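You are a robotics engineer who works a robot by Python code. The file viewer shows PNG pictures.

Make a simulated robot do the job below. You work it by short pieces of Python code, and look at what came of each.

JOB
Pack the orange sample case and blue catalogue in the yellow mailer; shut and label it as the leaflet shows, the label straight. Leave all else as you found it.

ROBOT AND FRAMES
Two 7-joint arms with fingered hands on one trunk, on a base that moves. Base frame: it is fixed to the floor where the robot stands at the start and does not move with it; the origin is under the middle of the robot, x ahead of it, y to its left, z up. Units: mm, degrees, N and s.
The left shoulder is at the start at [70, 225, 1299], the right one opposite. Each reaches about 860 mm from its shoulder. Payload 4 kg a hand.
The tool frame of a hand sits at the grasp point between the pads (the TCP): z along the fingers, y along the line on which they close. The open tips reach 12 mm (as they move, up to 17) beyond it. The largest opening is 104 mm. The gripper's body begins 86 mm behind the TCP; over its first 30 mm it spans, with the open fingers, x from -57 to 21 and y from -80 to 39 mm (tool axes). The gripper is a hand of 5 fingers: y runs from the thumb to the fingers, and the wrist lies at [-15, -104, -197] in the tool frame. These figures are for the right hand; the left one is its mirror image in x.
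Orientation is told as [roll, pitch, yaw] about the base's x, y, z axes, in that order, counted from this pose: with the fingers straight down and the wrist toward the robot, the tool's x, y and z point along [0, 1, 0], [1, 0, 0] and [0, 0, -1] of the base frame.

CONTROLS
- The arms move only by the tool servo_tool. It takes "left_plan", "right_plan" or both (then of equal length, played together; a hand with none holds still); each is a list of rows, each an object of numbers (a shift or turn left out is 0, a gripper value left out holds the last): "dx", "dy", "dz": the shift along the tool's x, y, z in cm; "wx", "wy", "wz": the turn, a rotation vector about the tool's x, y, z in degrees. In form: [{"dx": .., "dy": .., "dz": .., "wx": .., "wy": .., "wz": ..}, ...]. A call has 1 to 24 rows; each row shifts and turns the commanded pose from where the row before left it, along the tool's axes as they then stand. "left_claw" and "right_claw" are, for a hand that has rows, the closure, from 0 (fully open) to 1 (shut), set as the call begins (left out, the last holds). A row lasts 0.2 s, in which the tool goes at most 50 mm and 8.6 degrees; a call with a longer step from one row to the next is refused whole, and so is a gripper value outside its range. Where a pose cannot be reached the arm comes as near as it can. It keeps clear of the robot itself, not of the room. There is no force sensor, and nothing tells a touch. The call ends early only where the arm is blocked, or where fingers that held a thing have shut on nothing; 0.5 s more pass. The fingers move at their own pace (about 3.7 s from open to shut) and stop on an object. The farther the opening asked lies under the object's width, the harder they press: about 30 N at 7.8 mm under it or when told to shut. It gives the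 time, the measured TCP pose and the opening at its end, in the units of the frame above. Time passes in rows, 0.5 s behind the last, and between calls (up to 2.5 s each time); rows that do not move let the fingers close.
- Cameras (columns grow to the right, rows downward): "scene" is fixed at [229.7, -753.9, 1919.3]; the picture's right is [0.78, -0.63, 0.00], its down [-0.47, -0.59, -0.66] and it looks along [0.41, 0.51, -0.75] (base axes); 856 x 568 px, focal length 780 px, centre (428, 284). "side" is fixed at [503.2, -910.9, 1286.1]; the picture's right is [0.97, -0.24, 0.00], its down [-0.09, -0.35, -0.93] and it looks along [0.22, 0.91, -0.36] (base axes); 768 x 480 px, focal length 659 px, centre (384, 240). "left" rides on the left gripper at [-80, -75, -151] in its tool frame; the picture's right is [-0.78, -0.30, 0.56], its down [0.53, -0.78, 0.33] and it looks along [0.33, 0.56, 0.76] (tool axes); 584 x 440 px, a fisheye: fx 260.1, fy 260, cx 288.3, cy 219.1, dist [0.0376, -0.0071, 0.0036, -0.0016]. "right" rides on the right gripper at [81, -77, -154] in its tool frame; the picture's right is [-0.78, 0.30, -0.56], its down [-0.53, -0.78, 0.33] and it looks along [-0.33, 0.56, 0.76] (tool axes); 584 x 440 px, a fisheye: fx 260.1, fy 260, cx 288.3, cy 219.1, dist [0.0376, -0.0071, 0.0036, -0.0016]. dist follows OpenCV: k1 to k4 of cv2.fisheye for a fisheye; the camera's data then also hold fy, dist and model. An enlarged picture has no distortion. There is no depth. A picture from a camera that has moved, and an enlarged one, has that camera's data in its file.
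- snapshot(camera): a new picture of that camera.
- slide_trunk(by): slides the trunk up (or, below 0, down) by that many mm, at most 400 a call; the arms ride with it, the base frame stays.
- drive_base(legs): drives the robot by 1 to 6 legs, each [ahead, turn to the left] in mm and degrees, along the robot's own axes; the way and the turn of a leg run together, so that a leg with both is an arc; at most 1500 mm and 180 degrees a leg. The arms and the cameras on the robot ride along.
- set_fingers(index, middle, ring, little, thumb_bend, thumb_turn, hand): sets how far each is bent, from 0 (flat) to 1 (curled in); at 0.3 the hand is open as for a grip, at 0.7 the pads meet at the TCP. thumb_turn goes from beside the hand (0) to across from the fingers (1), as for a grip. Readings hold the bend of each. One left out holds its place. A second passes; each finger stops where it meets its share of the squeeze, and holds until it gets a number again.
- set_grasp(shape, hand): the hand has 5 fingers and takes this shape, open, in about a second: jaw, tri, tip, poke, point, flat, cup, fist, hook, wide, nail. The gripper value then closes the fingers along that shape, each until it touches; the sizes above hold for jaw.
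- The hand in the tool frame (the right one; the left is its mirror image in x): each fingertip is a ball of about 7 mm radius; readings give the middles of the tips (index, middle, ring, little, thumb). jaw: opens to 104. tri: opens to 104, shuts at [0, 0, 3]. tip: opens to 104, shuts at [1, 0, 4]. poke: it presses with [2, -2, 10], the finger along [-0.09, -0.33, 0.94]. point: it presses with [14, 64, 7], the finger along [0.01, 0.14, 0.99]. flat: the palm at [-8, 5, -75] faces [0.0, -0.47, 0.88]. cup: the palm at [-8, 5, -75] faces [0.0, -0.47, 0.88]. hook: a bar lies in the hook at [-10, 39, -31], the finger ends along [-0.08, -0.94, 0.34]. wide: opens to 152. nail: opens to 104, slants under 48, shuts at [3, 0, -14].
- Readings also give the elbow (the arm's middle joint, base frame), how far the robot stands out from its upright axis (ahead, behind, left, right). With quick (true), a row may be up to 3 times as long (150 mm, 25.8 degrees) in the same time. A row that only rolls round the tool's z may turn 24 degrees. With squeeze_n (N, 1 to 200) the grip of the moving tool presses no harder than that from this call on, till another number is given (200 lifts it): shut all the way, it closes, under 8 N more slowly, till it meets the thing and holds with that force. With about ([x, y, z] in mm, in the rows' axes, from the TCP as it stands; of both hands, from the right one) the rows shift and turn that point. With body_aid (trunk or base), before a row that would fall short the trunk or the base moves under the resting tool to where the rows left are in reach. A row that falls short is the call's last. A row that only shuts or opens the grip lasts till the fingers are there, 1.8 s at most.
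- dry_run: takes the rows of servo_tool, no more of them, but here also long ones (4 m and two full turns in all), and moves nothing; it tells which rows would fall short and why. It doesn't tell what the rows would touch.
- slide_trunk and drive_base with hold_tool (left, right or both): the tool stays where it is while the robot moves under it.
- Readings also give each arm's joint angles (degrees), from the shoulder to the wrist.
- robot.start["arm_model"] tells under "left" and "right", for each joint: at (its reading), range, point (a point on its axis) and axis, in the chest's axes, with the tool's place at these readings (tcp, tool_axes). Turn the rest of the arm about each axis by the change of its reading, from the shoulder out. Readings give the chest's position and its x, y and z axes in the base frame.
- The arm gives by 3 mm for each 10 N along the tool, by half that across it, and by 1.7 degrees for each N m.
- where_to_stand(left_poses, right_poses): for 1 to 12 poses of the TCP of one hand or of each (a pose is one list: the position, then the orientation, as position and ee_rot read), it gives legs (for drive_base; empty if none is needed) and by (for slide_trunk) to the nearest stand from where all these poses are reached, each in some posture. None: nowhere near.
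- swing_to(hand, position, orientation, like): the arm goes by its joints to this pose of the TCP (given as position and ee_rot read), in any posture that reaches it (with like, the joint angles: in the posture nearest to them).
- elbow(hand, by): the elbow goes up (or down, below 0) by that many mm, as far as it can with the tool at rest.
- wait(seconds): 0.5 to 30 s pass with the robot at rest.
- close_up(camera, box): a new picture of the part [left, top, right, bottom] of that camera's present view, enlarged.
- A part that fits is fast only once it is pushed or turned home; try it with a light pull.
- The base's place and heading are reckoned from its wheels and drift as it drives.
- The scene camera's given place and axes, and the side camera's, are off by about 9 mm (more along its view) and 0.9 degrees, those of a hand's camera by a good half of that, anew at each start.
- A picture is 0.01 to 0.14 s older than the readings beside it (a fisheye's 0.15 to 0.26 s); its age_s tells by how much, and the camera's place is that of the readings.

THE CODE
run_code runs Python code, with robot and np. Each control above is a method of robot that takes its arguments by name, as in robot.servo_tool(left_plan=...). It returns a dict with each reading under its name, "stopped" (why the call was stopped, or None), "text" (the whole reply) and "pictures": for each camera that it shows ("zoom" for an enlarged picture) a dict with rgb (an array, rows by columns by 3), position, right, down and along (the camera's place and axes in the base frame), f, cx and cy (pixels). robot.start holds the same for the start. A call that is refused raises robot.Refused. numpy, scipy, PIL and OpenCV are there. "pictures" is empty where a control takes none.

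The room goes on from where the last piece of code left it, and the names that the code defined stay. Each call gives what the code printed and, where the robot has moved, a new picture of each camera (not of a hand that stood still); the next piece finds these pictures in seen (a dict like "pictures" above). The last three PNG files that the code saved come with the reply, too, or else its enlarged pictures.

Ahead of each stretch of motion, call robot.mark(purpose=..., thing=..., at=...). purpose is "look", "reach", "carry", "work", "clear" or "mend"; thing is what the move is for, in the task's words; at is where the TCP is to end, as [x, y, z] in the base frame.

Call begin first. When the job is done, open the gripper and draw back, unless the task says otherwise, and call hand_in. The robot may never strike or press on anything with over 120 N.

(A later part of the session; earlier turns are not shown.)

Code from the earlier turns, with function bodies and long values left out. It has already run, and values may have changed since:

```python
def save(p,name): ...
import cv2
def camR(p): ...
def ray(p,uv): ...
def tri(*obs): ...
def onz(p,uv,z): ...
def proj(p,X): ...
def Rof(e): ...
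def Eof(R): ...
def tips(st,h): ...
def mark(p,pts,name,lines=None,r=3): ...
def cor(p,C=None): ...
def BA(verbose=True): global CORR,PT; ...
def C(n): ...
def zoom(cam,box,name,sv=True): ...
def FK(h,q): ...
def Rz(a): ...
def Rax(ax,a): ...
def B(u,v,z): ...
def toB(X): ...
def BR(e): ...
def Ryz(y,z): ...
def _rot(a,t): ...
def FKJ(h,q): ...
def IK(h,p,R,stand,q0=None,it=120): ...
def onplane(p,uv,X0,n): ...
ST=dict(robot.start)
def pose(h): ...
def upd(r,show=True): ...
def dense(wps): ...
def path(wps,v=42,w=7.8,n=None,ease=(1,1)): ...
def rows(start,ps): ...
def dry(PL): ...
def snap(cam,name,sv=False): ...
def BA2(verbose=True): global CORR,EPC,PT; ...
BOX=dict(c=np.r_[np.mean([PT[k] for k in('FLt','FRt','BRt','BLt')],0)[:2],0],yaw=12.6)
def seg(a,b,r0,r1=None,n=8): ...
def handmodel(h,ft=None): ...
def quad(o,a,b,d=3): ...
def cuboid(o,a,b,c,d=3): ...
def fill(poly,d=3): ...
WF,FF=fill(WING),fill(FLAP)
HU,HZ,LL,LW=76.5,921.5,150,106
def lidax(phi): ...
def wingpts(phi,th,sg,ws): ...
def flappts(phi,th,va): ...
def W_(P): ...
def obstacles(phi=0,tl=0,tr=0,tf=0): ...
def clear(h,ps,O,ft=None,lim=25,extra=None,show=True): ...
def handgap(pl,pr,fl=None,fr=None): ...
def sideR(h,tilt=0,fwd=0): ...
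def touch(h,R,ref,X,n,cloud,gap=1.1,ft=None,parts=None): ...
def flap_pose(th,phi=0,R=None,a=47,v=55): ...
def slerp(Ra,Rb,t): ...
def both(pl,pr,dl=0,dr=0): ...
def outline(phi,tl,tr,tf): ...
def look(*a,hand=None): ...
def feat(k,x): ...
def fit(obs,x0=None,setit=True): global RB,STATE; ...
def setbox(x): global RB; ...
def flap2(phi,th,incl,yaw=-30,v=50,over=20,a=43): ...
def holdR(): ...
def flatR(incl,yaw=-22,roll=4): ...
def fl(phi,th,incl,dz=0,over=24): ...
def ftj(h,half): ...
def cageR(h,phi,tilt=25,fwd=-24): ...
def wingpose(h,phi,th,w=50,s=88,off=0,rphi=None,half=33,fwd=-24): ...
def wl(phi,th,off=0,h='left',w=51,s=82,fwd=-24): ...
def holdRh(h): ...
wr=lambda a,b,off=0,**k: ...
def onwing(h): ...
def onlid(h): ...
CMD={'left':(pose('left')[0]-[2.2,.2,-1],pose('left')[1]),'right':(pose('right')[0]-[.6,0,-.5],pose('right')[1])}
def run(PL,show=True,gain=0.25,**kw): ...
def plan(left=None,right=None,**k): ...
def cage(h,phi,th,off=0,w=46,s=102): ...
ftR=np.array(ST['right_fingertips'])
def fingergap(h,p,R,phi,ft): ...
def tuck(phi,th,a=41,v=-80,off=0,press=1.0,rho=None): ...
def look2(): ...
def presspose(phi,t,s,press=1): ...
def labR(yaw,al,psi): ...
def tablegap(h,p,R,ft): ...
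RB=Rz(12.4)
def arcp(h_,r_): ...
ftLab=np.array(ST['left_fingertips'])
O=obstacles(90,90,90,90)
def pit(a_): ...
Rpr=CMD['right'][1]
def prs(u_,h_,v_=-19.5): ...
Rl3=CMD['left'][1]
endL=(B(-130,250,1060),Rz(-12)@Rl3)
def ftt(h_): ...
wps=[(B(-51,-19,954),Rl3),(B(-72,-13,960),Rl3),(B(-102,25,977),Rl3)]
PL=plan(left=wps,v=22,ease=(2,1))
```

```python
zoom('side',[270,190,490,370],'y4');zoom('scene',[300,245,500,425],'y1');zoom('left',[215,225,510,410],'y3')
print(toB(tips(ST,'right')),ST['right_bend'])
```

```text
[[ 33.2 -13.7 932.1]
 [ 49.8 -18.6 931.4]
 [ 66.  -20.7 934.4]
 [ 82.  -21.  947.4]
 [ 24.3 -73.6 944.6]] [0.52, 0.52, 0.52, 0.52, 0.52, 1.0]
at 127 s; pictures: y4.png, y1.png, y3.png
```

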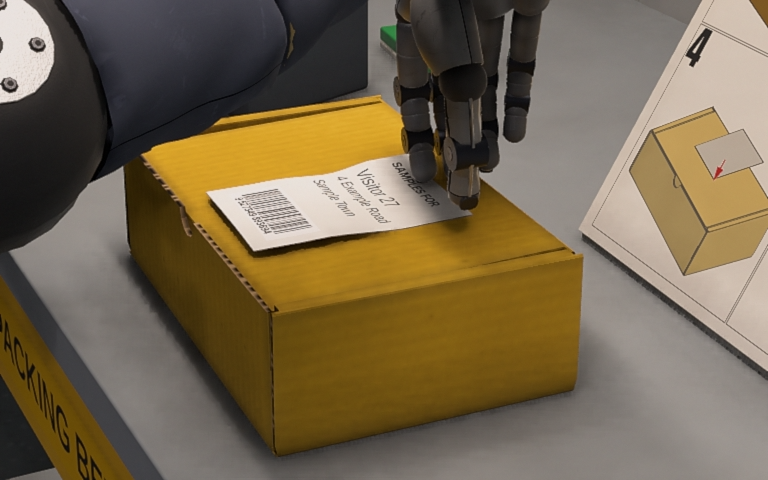

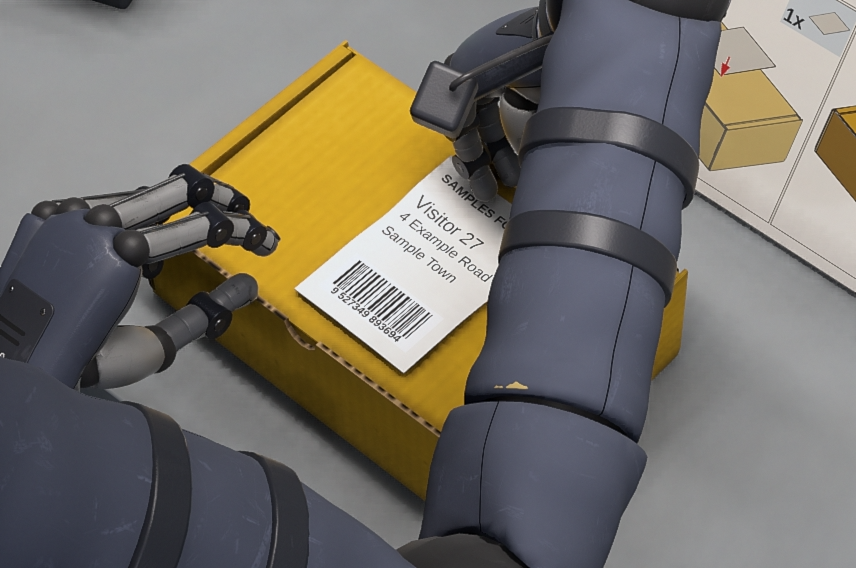

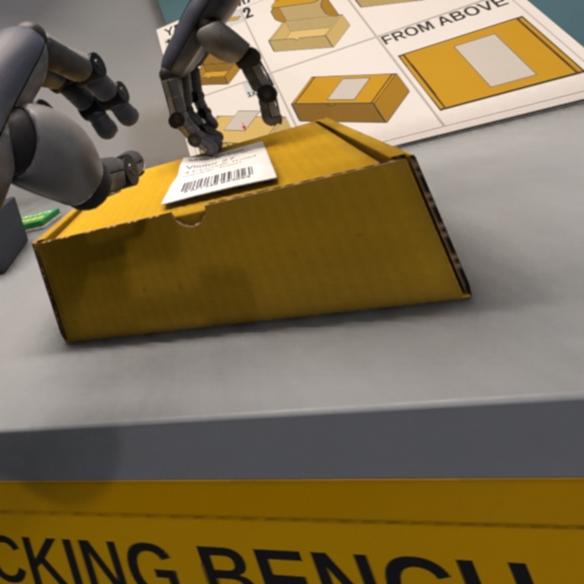

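```python
fit([('BLt','y1',346,42),('BRt','y1',688,271),('BRb','y1',679,351),('FRt','y4',273,313),('FRb','y4',276,456),('BRt','y4',584,255),('BRb','y4',576,389),('BLt','y4',380,96),('FLt','y3',33,243),('FRt','y3',414,155),('FLb','y3',66,341),('FRb','y3',471,297)])
res={}
for k,(u1,u2) in dict(NR=((348,556),(238,345)),NL=((130,387),(159,248))).items():
    X_=tri((C('z1'),u1),(C('z2'),u2));res[k]=toB(X_[0]);print(k,res[k],X_[1])
print('FR',toB(onz(C('z2'),(593,285),923)),'FL',toB(onz(C('z1'),(443,122),923)))
print(toB(tips(ST,'right')))
```

```text
state [676.1 -98.9  10.1  90.   90.   90.   90. ] res [0.1 0.3 1.6 1.3 0.6 0.5 0.2 0.2 2.5 2.4 2.8 2. ]
NR [-63.  -54.5 923.3] [0.2, 0.2]
NL [-61.7  21.2 923.7] [0.2, 0.2]
FR [ 50.1 -56.2 923. ] FL [ 54.5  21.4 923. ]
[[ 44.4 -11.7 932.1]
 [ 61.1 -16.  931.4]
 [ 77.4 -17.4 934.4]
 [ 93.5 -17.  947.4]
 [ 37.9 -71.9 944.6]]
at 127 s; pictures: none, as the robot has not moved
```

```python
Hh=cv2.getPerspectiveTransform(np.float32([(303,66),(490,193),(424,521),(84,485)]),np.float32([(-77,119.3),(77,119.3),(77,-119.3),(-77,-119.3)]))
print(cv2.perspectiveTransform(np.float32([[(266,207),(200,339),(410,403),(440,288)]]),Hh))
zoom('right',[235,185,345,295],'a1');zoom('side',[355,230,445,290],'a2');zoom('left',[315,235,425,330],'a3')
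```

```text
[[[-62.3  20.1]
  [-63.4 -55.8]
  [ 50.3 -57.9]
  [ 52.2  21.1]]]
at 127 s; pictures: a1.png, a2.png, a3.png
```

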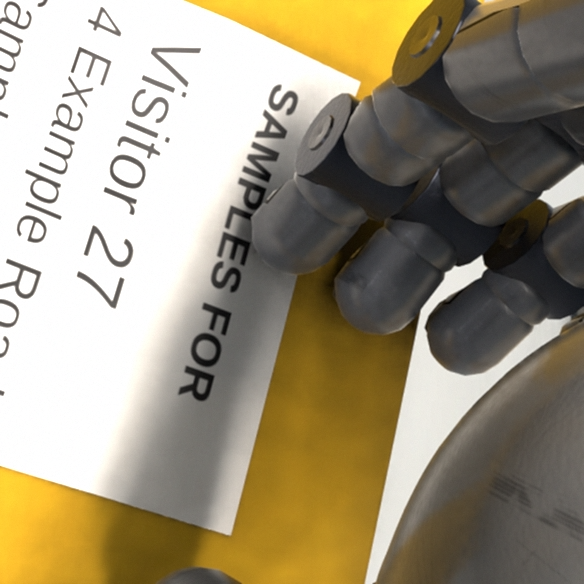

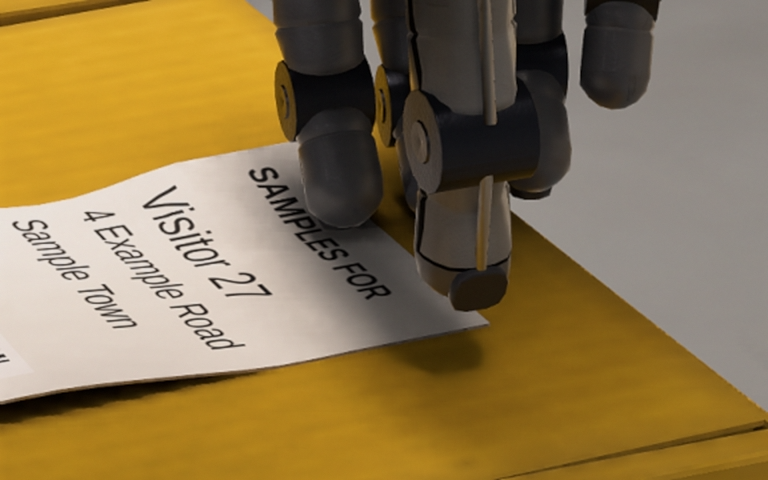

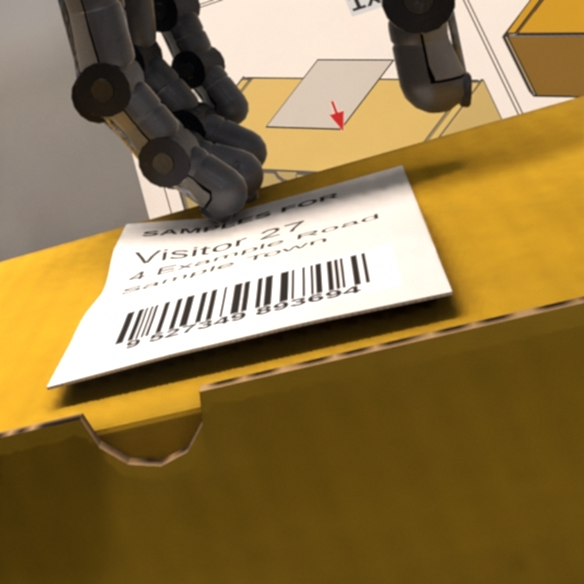

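```python
print('FF',FF,'WF',WF,'LL',LL,'LW',LW,'HU',HU,'HZ',HZ)
print('a1',[toB(onz(C('a1'),uv,922.5)) for uv in((361,82),(231,535),(419,322),(365,580))])
print('a2',[toB(onz(C('a2'),uv,922.5)) for uv in((489,324),(512,210),(765,424))])
print({k:v for k,v in PT.items()})
zoom('scene',[335,315,415,390],'a4');zoom('side',[285,245,365,320],'a5')
```

```text
FF [[-99.    3. ]
 [-99.    6. ]
 [-99.    9. ]
 ...
 [102.    3.9]
 [102.    2. ]
 [102.    0. ]] WF [[  3.    5.5]
 [  3.    8.5]
 [  3.   11.5]
 ...
 [  3.7 142.6]
 [  1.8 143.3]
 [  0.  144. ]] LL 150 LW 106 HU 76.5 HZ 921.5
a1 [array([ 57.7,  24.4, 922.5]), array([ 53.7, -55. , 922.5]), array([ 79.4, -12.4, 922.5]), array([ 79.3, -56.1, 922.5])]
a2 [array([ 50.6, -55.8, 922.5]), array([ 76. , -13.6, 922.5]), array([  73.2, -108.2,  922.5])]
{'FLt': array([603.1,  -5.4, 922.8]), 'FLb': array([604.1,  -6.5, 851.1]), 'FRt': array([ 655.1, -238.3,  922.6]), 'FRb': array([ 654.8, -237.2,  851. ]), 'BRt': array([ 806.1, -204.6,  922.6]), 'BLt': array([753. ,  27.9, 922.8]), 'sp1': array([759.1,  -3.3, 909.3]), 'sp2': array([684.5,   3.4, 918.1]), 'sp3': array([ 781.4, -105.3,  882.7]), 'inBL': array([751.8,  17.7, 855.2]), 'lidTL': array([ 756.2,   15.7, 1072. ]), 'wingL': array([ 742.5,   76.5, 1042.5]), 'wsp': array([ 752.4,   25.6, 1042. ]), 'wingR': array([ 815.6, -252.1, 1042.5]), 'lidTR': array([ 802.7, -191.6, 1071.9]), 'lab1': array([702.8, 315.2, 924.4]), 'lab2': array([740.2, 249. , 924.4]), 'lab3': array([641.7, 192. , 924.1]), 'lfBR': array([ 911.5, -443.6,  853.5]), 'lfTL': array([ 982.5,   -4.8, 1112.8]), 'cat1': array([813.1, 146.5, 859.9]), 'cat2': array([884.5, 130.8, 860. ]), 'catdot': array([845.3, 122. , 860.2]), 'lab4': array([604. , 258. , 924.3]), 'cat3': array([791.8,  44.1, 860. ]), 'ring1': array([699.2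, 434.4, 867.1]), 'ring5': array([733. , 480.2, 867.3])}
at 127 s; pictures: a4.png, a5.png
```

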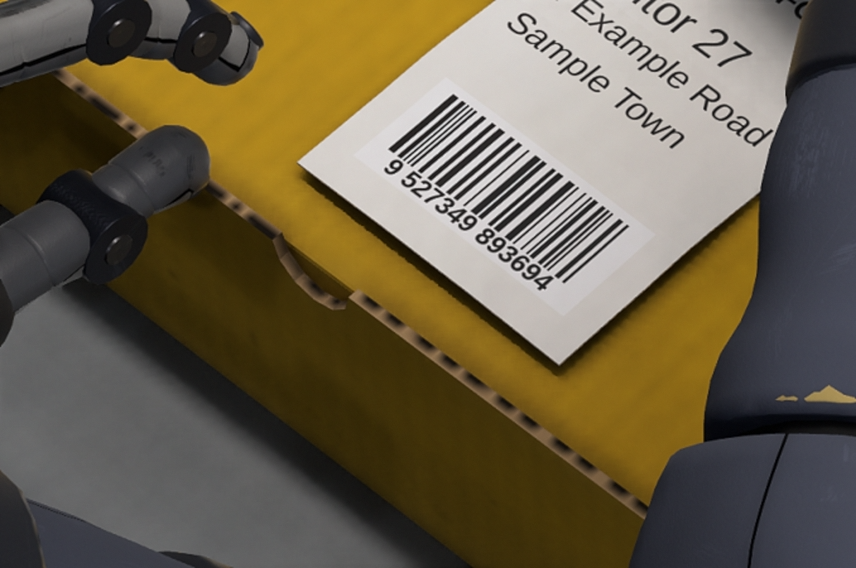

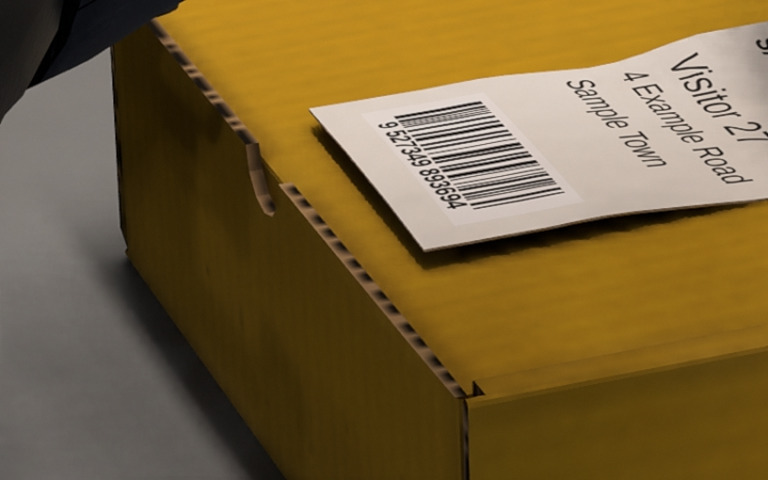

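```python
print(FF.max(0),WF.max(0))
for k,(u1,u2) in dict(Vtop=((385,201),(405,213)),S_sample=((311,272),(343,233)),n_town=((445,371),(393,287)),d_road=((515,367),(446,297)),S_samples=((432,170),(470,204)),barL=((258,331),(272,243)),barR=((405,438),(331,307))).items():
    X_=tri((C('z1'),u1),(C('z2'),u2));print(k,toB(X_[0]),X_[1])
print('FR',[ (toB(x[0]),x[1]) for x in [tri((C('a2'),(489,324)),(C('a3'),(402,165)))]])
print('FL',[ (toB(x[0]),x[1]) for x in [tri((C('a1'),(361,82)),(C('a3'),(126,223)))]])
print('FR',[ (toB(x[0]),x[1]) for x in [tri((C('a1'),(231,535)),(C('a3'),(402,165)))]])
print(toB(CMD['right'][0]),toB(pose('right')[0]))
```

```text
[102.   63.5] [ 62.5 144. ]
Vtop [ 19.9  12.4 926.7] [2.5, 2.5]
S_sample [ -3.7  13.6 921.9] [0.4, 0.4]
n_town [ -6.  -34.2 923.4] [0.1, 0.1]
d_road [  6.4 -46.4 923. ] [0.4, 0.4]
S_samples [ 39.1  10.9 925.9] [0.3, 0.3]
barL [-28.7   8.8 924.8] [0.2, 0.2]
barR [-28.5 -41.1 923.8] [0.3, 0.3]
FR [(array([ 49.7, -57.6, 922.2]), [1.1, 1.1])]
FL [(array([ 55.5,  20.1, 926.1]), [2.3, 2.3])]
FR [(array([ 54.7, -56.5, 920.2]), [1.6, 1.6])]
[ 45.9 -43.9 938.2] [ 44.2 -41.9 941.4]
at 127 s; pictures: none, as the robot has not moved
```

```python
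tm_=((ftR@Rpr.T)@RB)[:2].mean(0)
def prs(u_,h_,v_=-19.): return (B(u_-tm_[0],v_-tm_[1],922.5+7-tm_[2]+h_),Rpr)
pr=[prs(54,6,-18),prs(46,13,-17),prs(30,13,-17),prs(22,9,-17),prs(22,5,-17),prs(22,2,-17.5),prs(22,-1,-18.5),prs(22,-3.5,-19.5),prs(22,-5,-20),prs(22,-5,-20)]
endL=(B(-130,250,1060),Rz(-12)@Rl3)
pl=plan(left=[endL],v=36)['left']
n_=max(len(pl),len(pr));PL={'left':pl+[pl[-1]]*(n_-len(pl)),'right':pr+[pr[-1]]*(n_-len(pr))}
r=dry(PL)
if 'every row' in r['text']:
    robot.mark(purpose='work',thing='label',at=[float(x) for x in pr[-1][0]])
    run(PL,left_claw=0.3,squeeze_n=200)
    print(toB(tips(ST,'right')),ST['right_bend'])
    zoom('scene',[340,275,470,365],'z1');zoom('side',[290,205,440,315],'z2');zoom('right',[90,50,360,370],'z3')
```

```text
10 rows; every row is in reach
left fingertips at the last pose, as now bent (base frame): [[513.0, 117.0, 1073.0], [515.0, 135.0, 1069.0], [453.0, 157.0, 1074.0], [448.0, 169.0, 1073.0], [500.0, 122.0, 1046.0]]
right fingertips at the last pose, as now bent (base frame): [[695.0, -117.0, 919.0], [712.0, -118.0, 920.0], [728.0, -117.0, 922.0], [744.0, -113.0, 935.0], [698.0, -177.0, 934.0]]
t 129.1 stopped None
  left [504.5, 124.1, 1061.9] B [-129.8  249.6 1061.9] [-25.3, -61.3, 18.1] open 72.4 q [6.0, 49.6, -100.0, 140.0, -102.1, -94.4, 101.1] el [320.0, 460.6, 1071.3]
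  right [698.0, -140.6, 940.4] B [ 14.2 -44.9 940.4] [-0.2, 11.3, 87.7] open 45.5 q [35.6, 32.5, -40.2, 100.7, 66.1, -88.4, -44.1] el [474.6, -391.3, 1076.6]
  err left [ 0.2 -0.3  1.9]
  err right [0.7 2.8 5.5]
[[ 14.1 -16.6 930.8]
 [ 31.  -20.8 930.6]
 [ 47.5 -20.4 933.4]
 [ 63.5 -20.  946.4]
 [  7.9 -74.9 943.7]] [0.53, 0.53, 0.52, 0.52, 0.52, 1.0]
at 129 s; pictures: scene, right, left, side, z1.png, z2.png, z3.png
```

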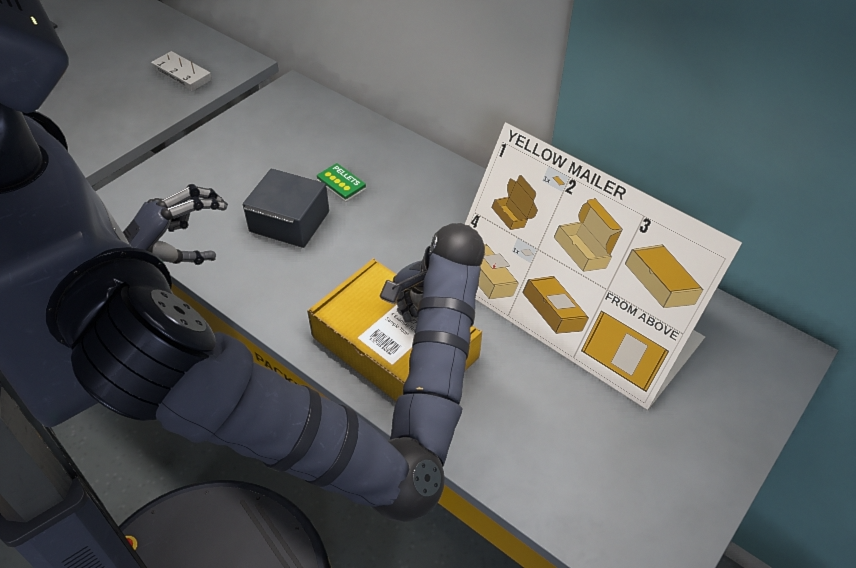

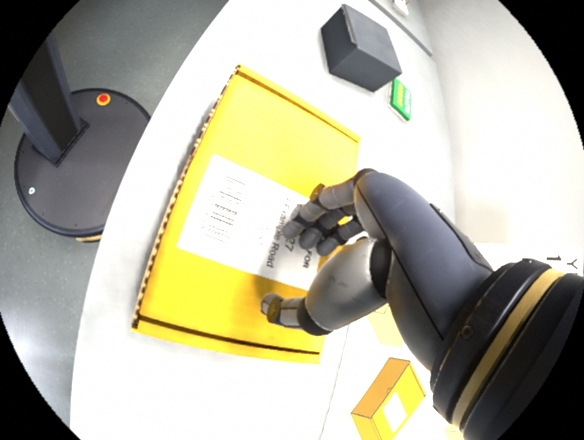

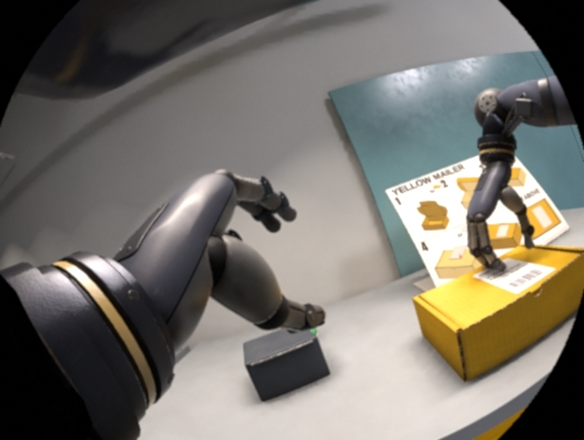

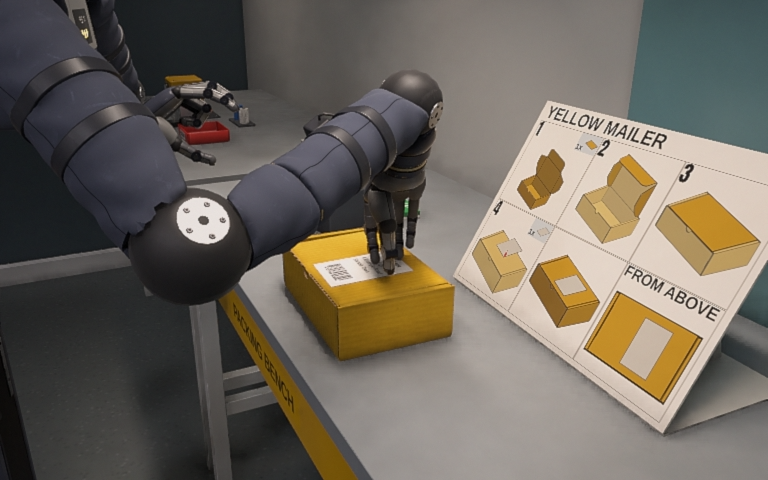

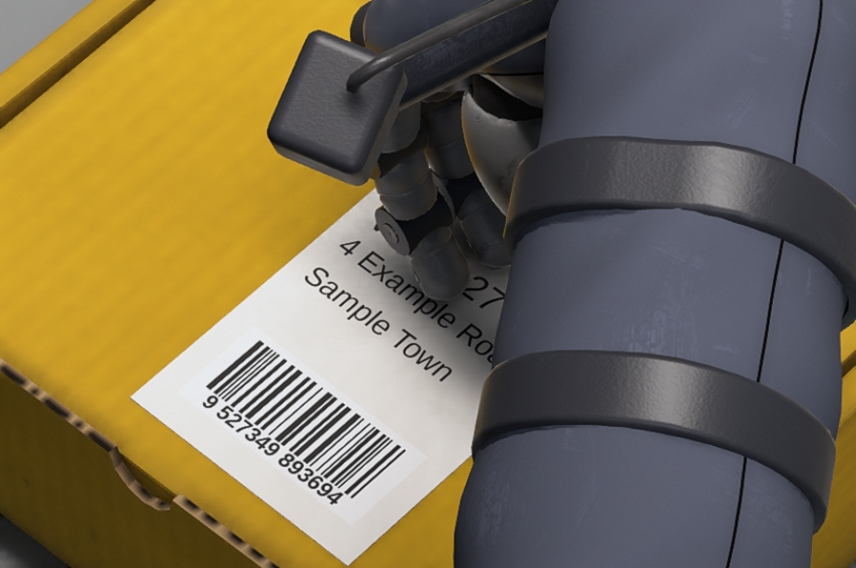

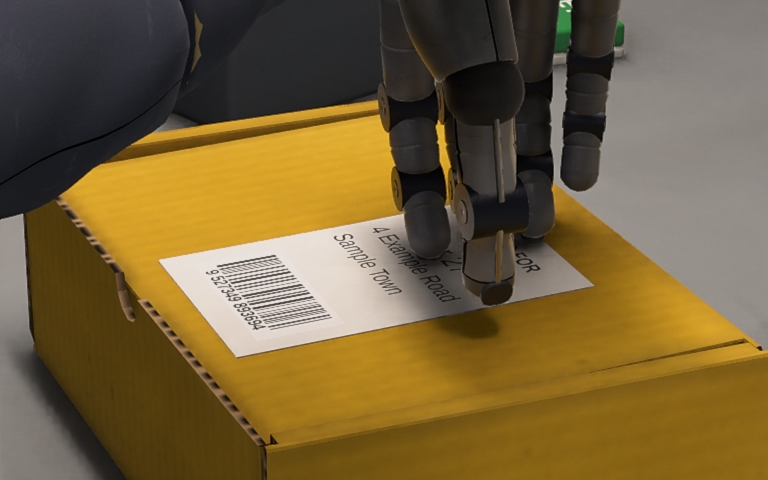

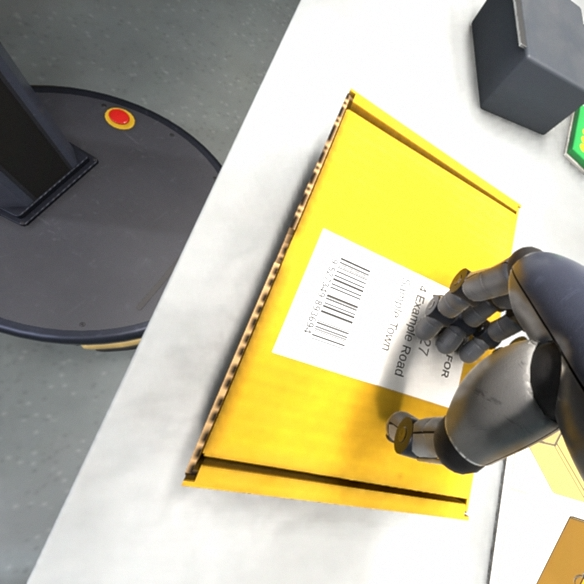

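```python
pr=[prs(22,4,-18.5),prs(14,13,-17),prs(-8,15,-17),prs(-29,12,-17),prs(-35,7,-17),prs(-35,2.5,-17),prs(-35,-0.5,-17.5),prs(-35,-3.5,-18.5),prs(-35,-6,-19.5),prs(-35,-6,-19.5)]
PL={'right':pr}
r=dry(PL)
if 'every row' in r['text']:
    robot.mark(purpose='work',thing='label',at=[float(x) for x in pr[-1][0]])
    run(PL)
    print(toB(tips(ST,'right')),ST['right_bend'])
    zoom('side',[270,190,490,370],'z2');zoom('right',[120,50,390,370],'z3')
```

```text
10 rows; every row is in reach
right fingertips at the last pose, as now bent (base frame): [[636.0, -129.0, 917.0], [653.0, -130.0, 917.0], [669.0, -128.0, 919.0], [685.0, -124.0, 931.0], [639.0, -188.0, 931.0]]
t 131.4 stopped None
  left [505.3, 124.7, 1060.7] B [-128.9  250.1 1060.7] [-25.3, -61.3, 18.2] open 72.4 q [5.9, 49.5, -100.0, 139.9, -102.1, -94.4, 101.0] el [319.5, 461.1, 1069.4]
  right [641.0, -149.9, 937.2] B [-43.5 -44.1 937.2] [-0.1, 11.1, 87.7] open 46.1 q [28.2, 38.9, -38.8, 113.2, 66.2, -86.9, -39.3] el [435.3, -421.6, 1072.6]
  err right [-0.1  3.   3.3]
[[-43.6 -15.7 927.7]
 [-26.4 -18.4 927.9]
 [-10.3 -19.6 930.2]
 [  5.7 -19.2 943.3]
 [-49.9 -74.1 940.4]] [0.53, 0.53, 0.52, 0.52, 0.52, 1.0]
at 131 s; pictures: scene, right, side, z2.png, z3.png
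```

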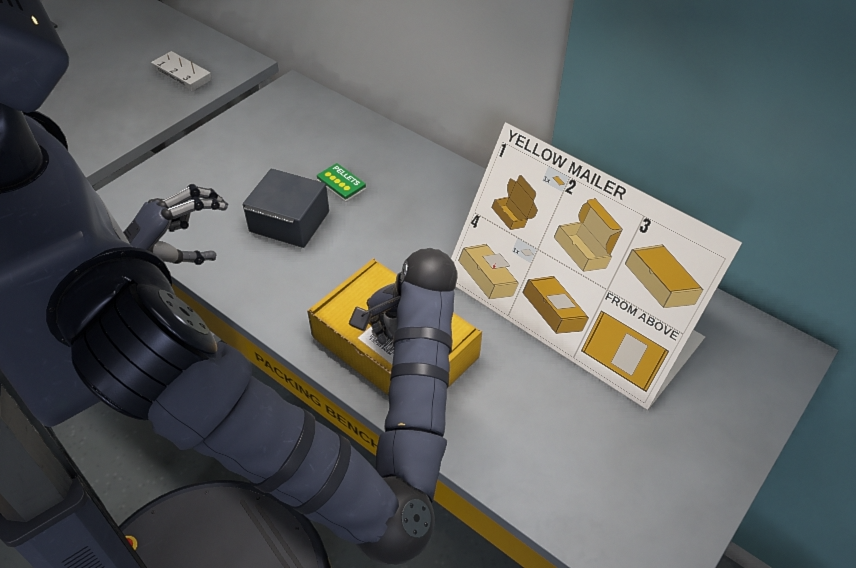

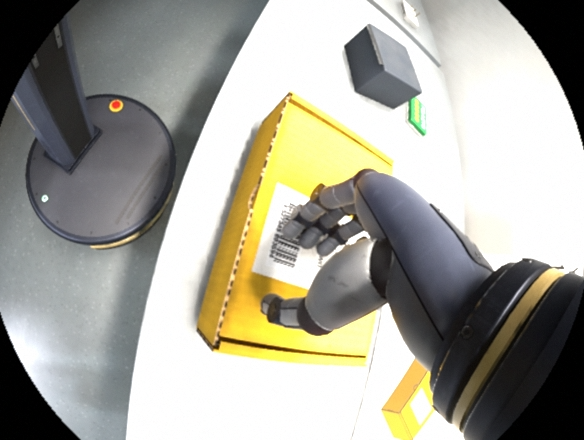

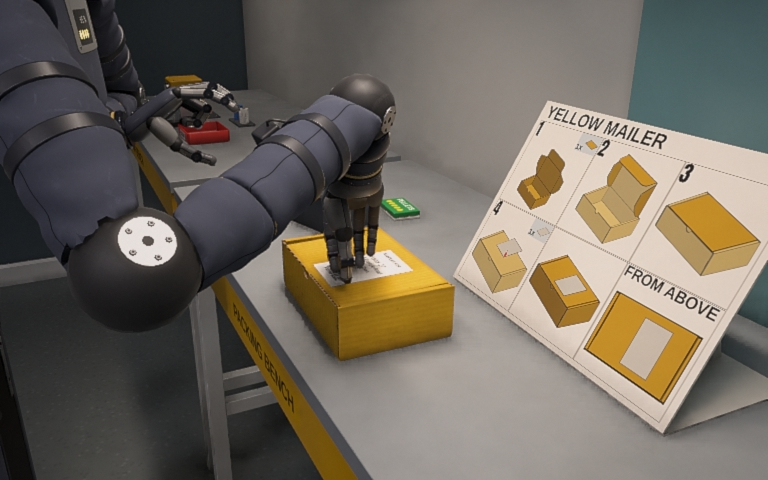

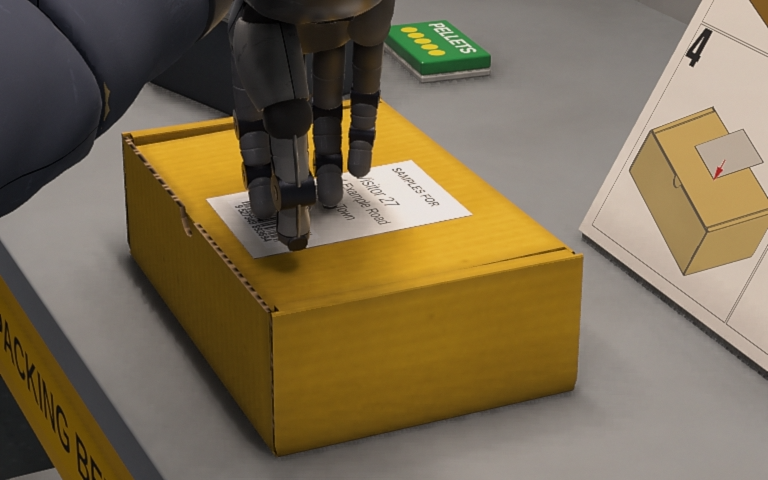

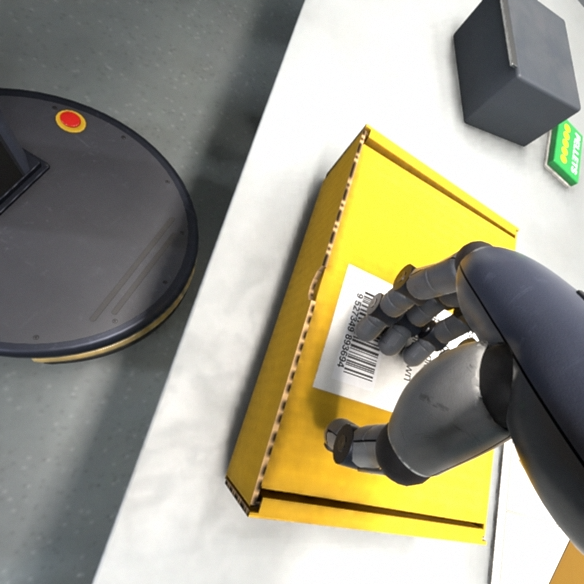

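```python
endR=(B(-30,-250,1060),Rz(-10)@Rpr)
PL=plan(right=[prs(-35,22,-21),prs(-34,70,-70),endR],v=38,ease=(0.7,1))
r=dry(PL);O=obstacles(90,90,90,90);clear('right',PL['right'],O,ft=ftj('right',45),lim=60)
if 'every row' in r['text']:
    robot.mark(purpose='clear',thing='yellow mailer',at=[float(x) for x in endR[0]])
    run(PL,right_claw=0.0)
    zoom('scene',[295,245,495,425],'f1');zoom('side',[265,190,485,370],'f2');zoom('right',[150,10,380,260],'f3')
```

```text
8 rows; every row is in reach
right fingertips at the last pose, as now bent (base frame): [[691.0, -325.0, 1047.0], [708.0, -327.0, 1048.0], [724.0, -329.0, 1049.0], [741.0, -328.0, 1061.0], [684.0, -383.0, 1061.0]]
right {'walls': (35.6, 'index', 0), 'lid': (16.8, 'middle', 0), 'wingR': (37.7, 'thumb', 0), 'flap': (33.8, 'index', 0)}
t 133.5 stopped None
  left [505.4, 123.4, 1062.3] B [-129.1  248.8 1062.3] [-25.2, -61.2, 17.9] open 72.4 q [5.9, 49.4, -99.9, 140.1, -102.1, -94.4, 100.8] el [323.5, 460.4, 1070.8]
  right [689.2, -351.4, 1056.8] B [ -31.4 -250.9 1056.8] [-0.1, 12.3, 77.8] open 96.4 q [34.9, 57.6, -19.7, 101.2, 86.8, -97.7, -51.1] el [416.0, -501.6, 1161.0]
  err right [-1.2 -1.1 -3.2]
at 135 s; pictures: scene, right, side, f1.png, f2.png, f3.png
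```

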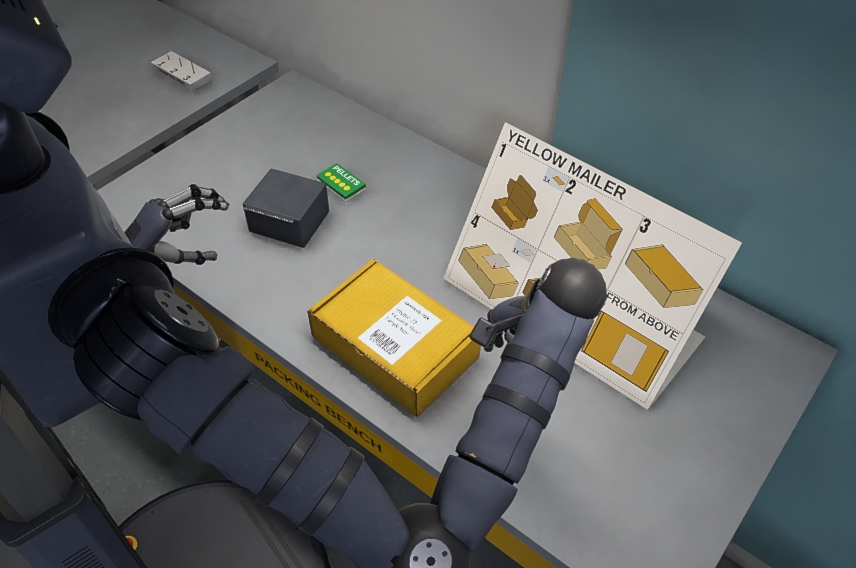

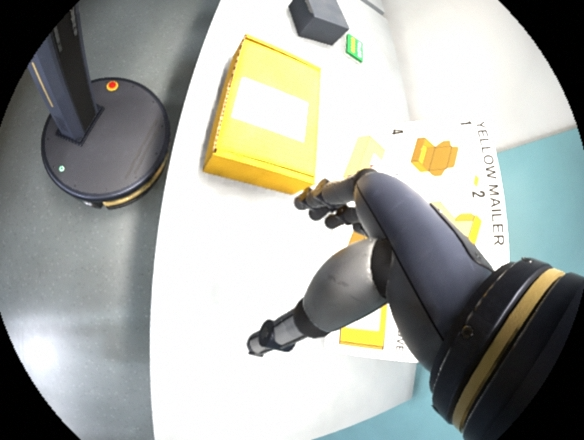

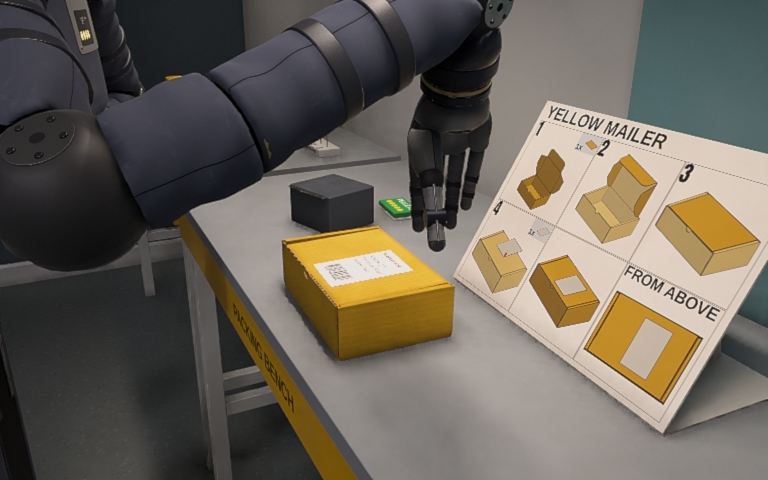

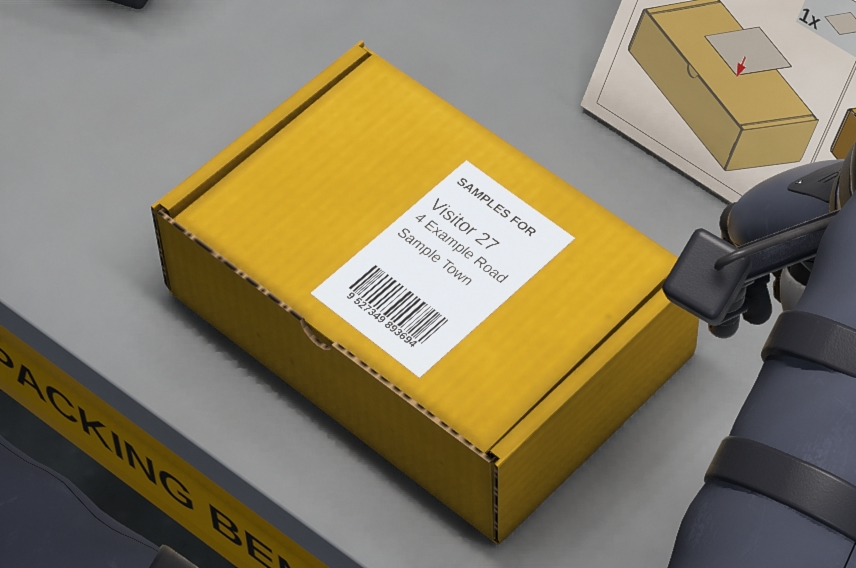

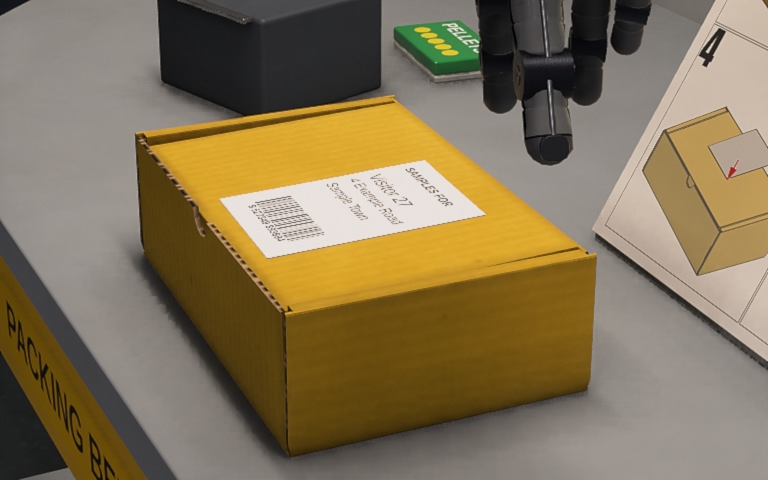

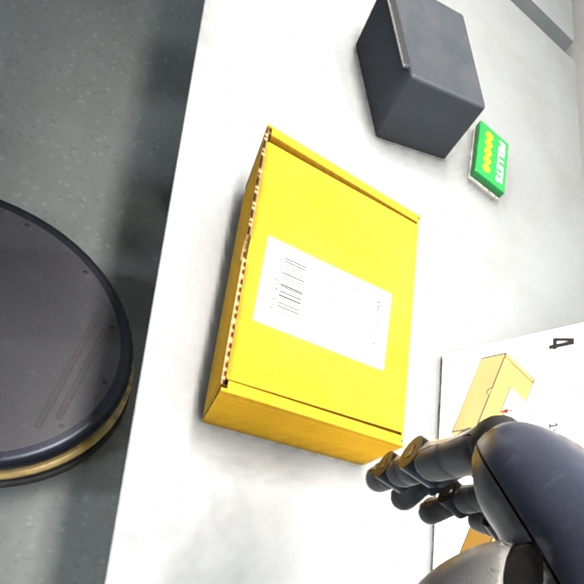

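```python
fit([('BLt','f1',362,42),('FLt','f1',151,207),('FRt','f1',496,461),('FRb','f1',498,544),('BRb','f1',695,353),('FRt','f2',286,313),('FRb','f2',289,456),('BRt','f2',597,255),('BRb','f2',589,389),('BLt','f2',393,96),('FLt','f2',135,133)])
res={}
for k,(u1,u2) in dict(FL=((466,160),(425,160)),FR=((575,238),(486,214)),NR=((420,378),(267,258)),NL=((310,293),(219,198))).items():
    X_=tri((C('f1'),u1),(C('f2'),u2));res[k]=toB(X_[0]);print(k,res[k],X_[1])
print('centre',np.mean(list(res.values()),0))
e=res['FL']+res['FR']-res['NL']-res['NR'];print('skew',np.degrees(np.arctan2(e[1],e[0])))
c0=(PT['FLt']+PT['FRt']+PT['BRt']+PT['BLt'])/4;print('box shift',np.linalg.norm((BOX['c']-c0)[:2]))
```

```text
state [675.9 -98.1  10.1  90.   90.   90.   90. ] res [0.7 1.2 2.2 0.1 0.7 0.9 0.2 0.8 0.6 0.5 0.9]
FL [ 52.   18.9 923.2] [0.1, 0.1]
FR [ 50.3 -57.6 923.3] [0.1, 0.1]
NR [-63.7 -56.  920.1] [0.1, 0.1]
NL [-62.2  20.5 920.2] [0.2, 0.2]
centre [ -5.9 -18.5 921.7]
skew -0.7906261800872887
box shift 29.230985380692783
at 135 s; pictures: none, as the robot has not moved
```

Request:
hand_in()

```text
Handed in.
```

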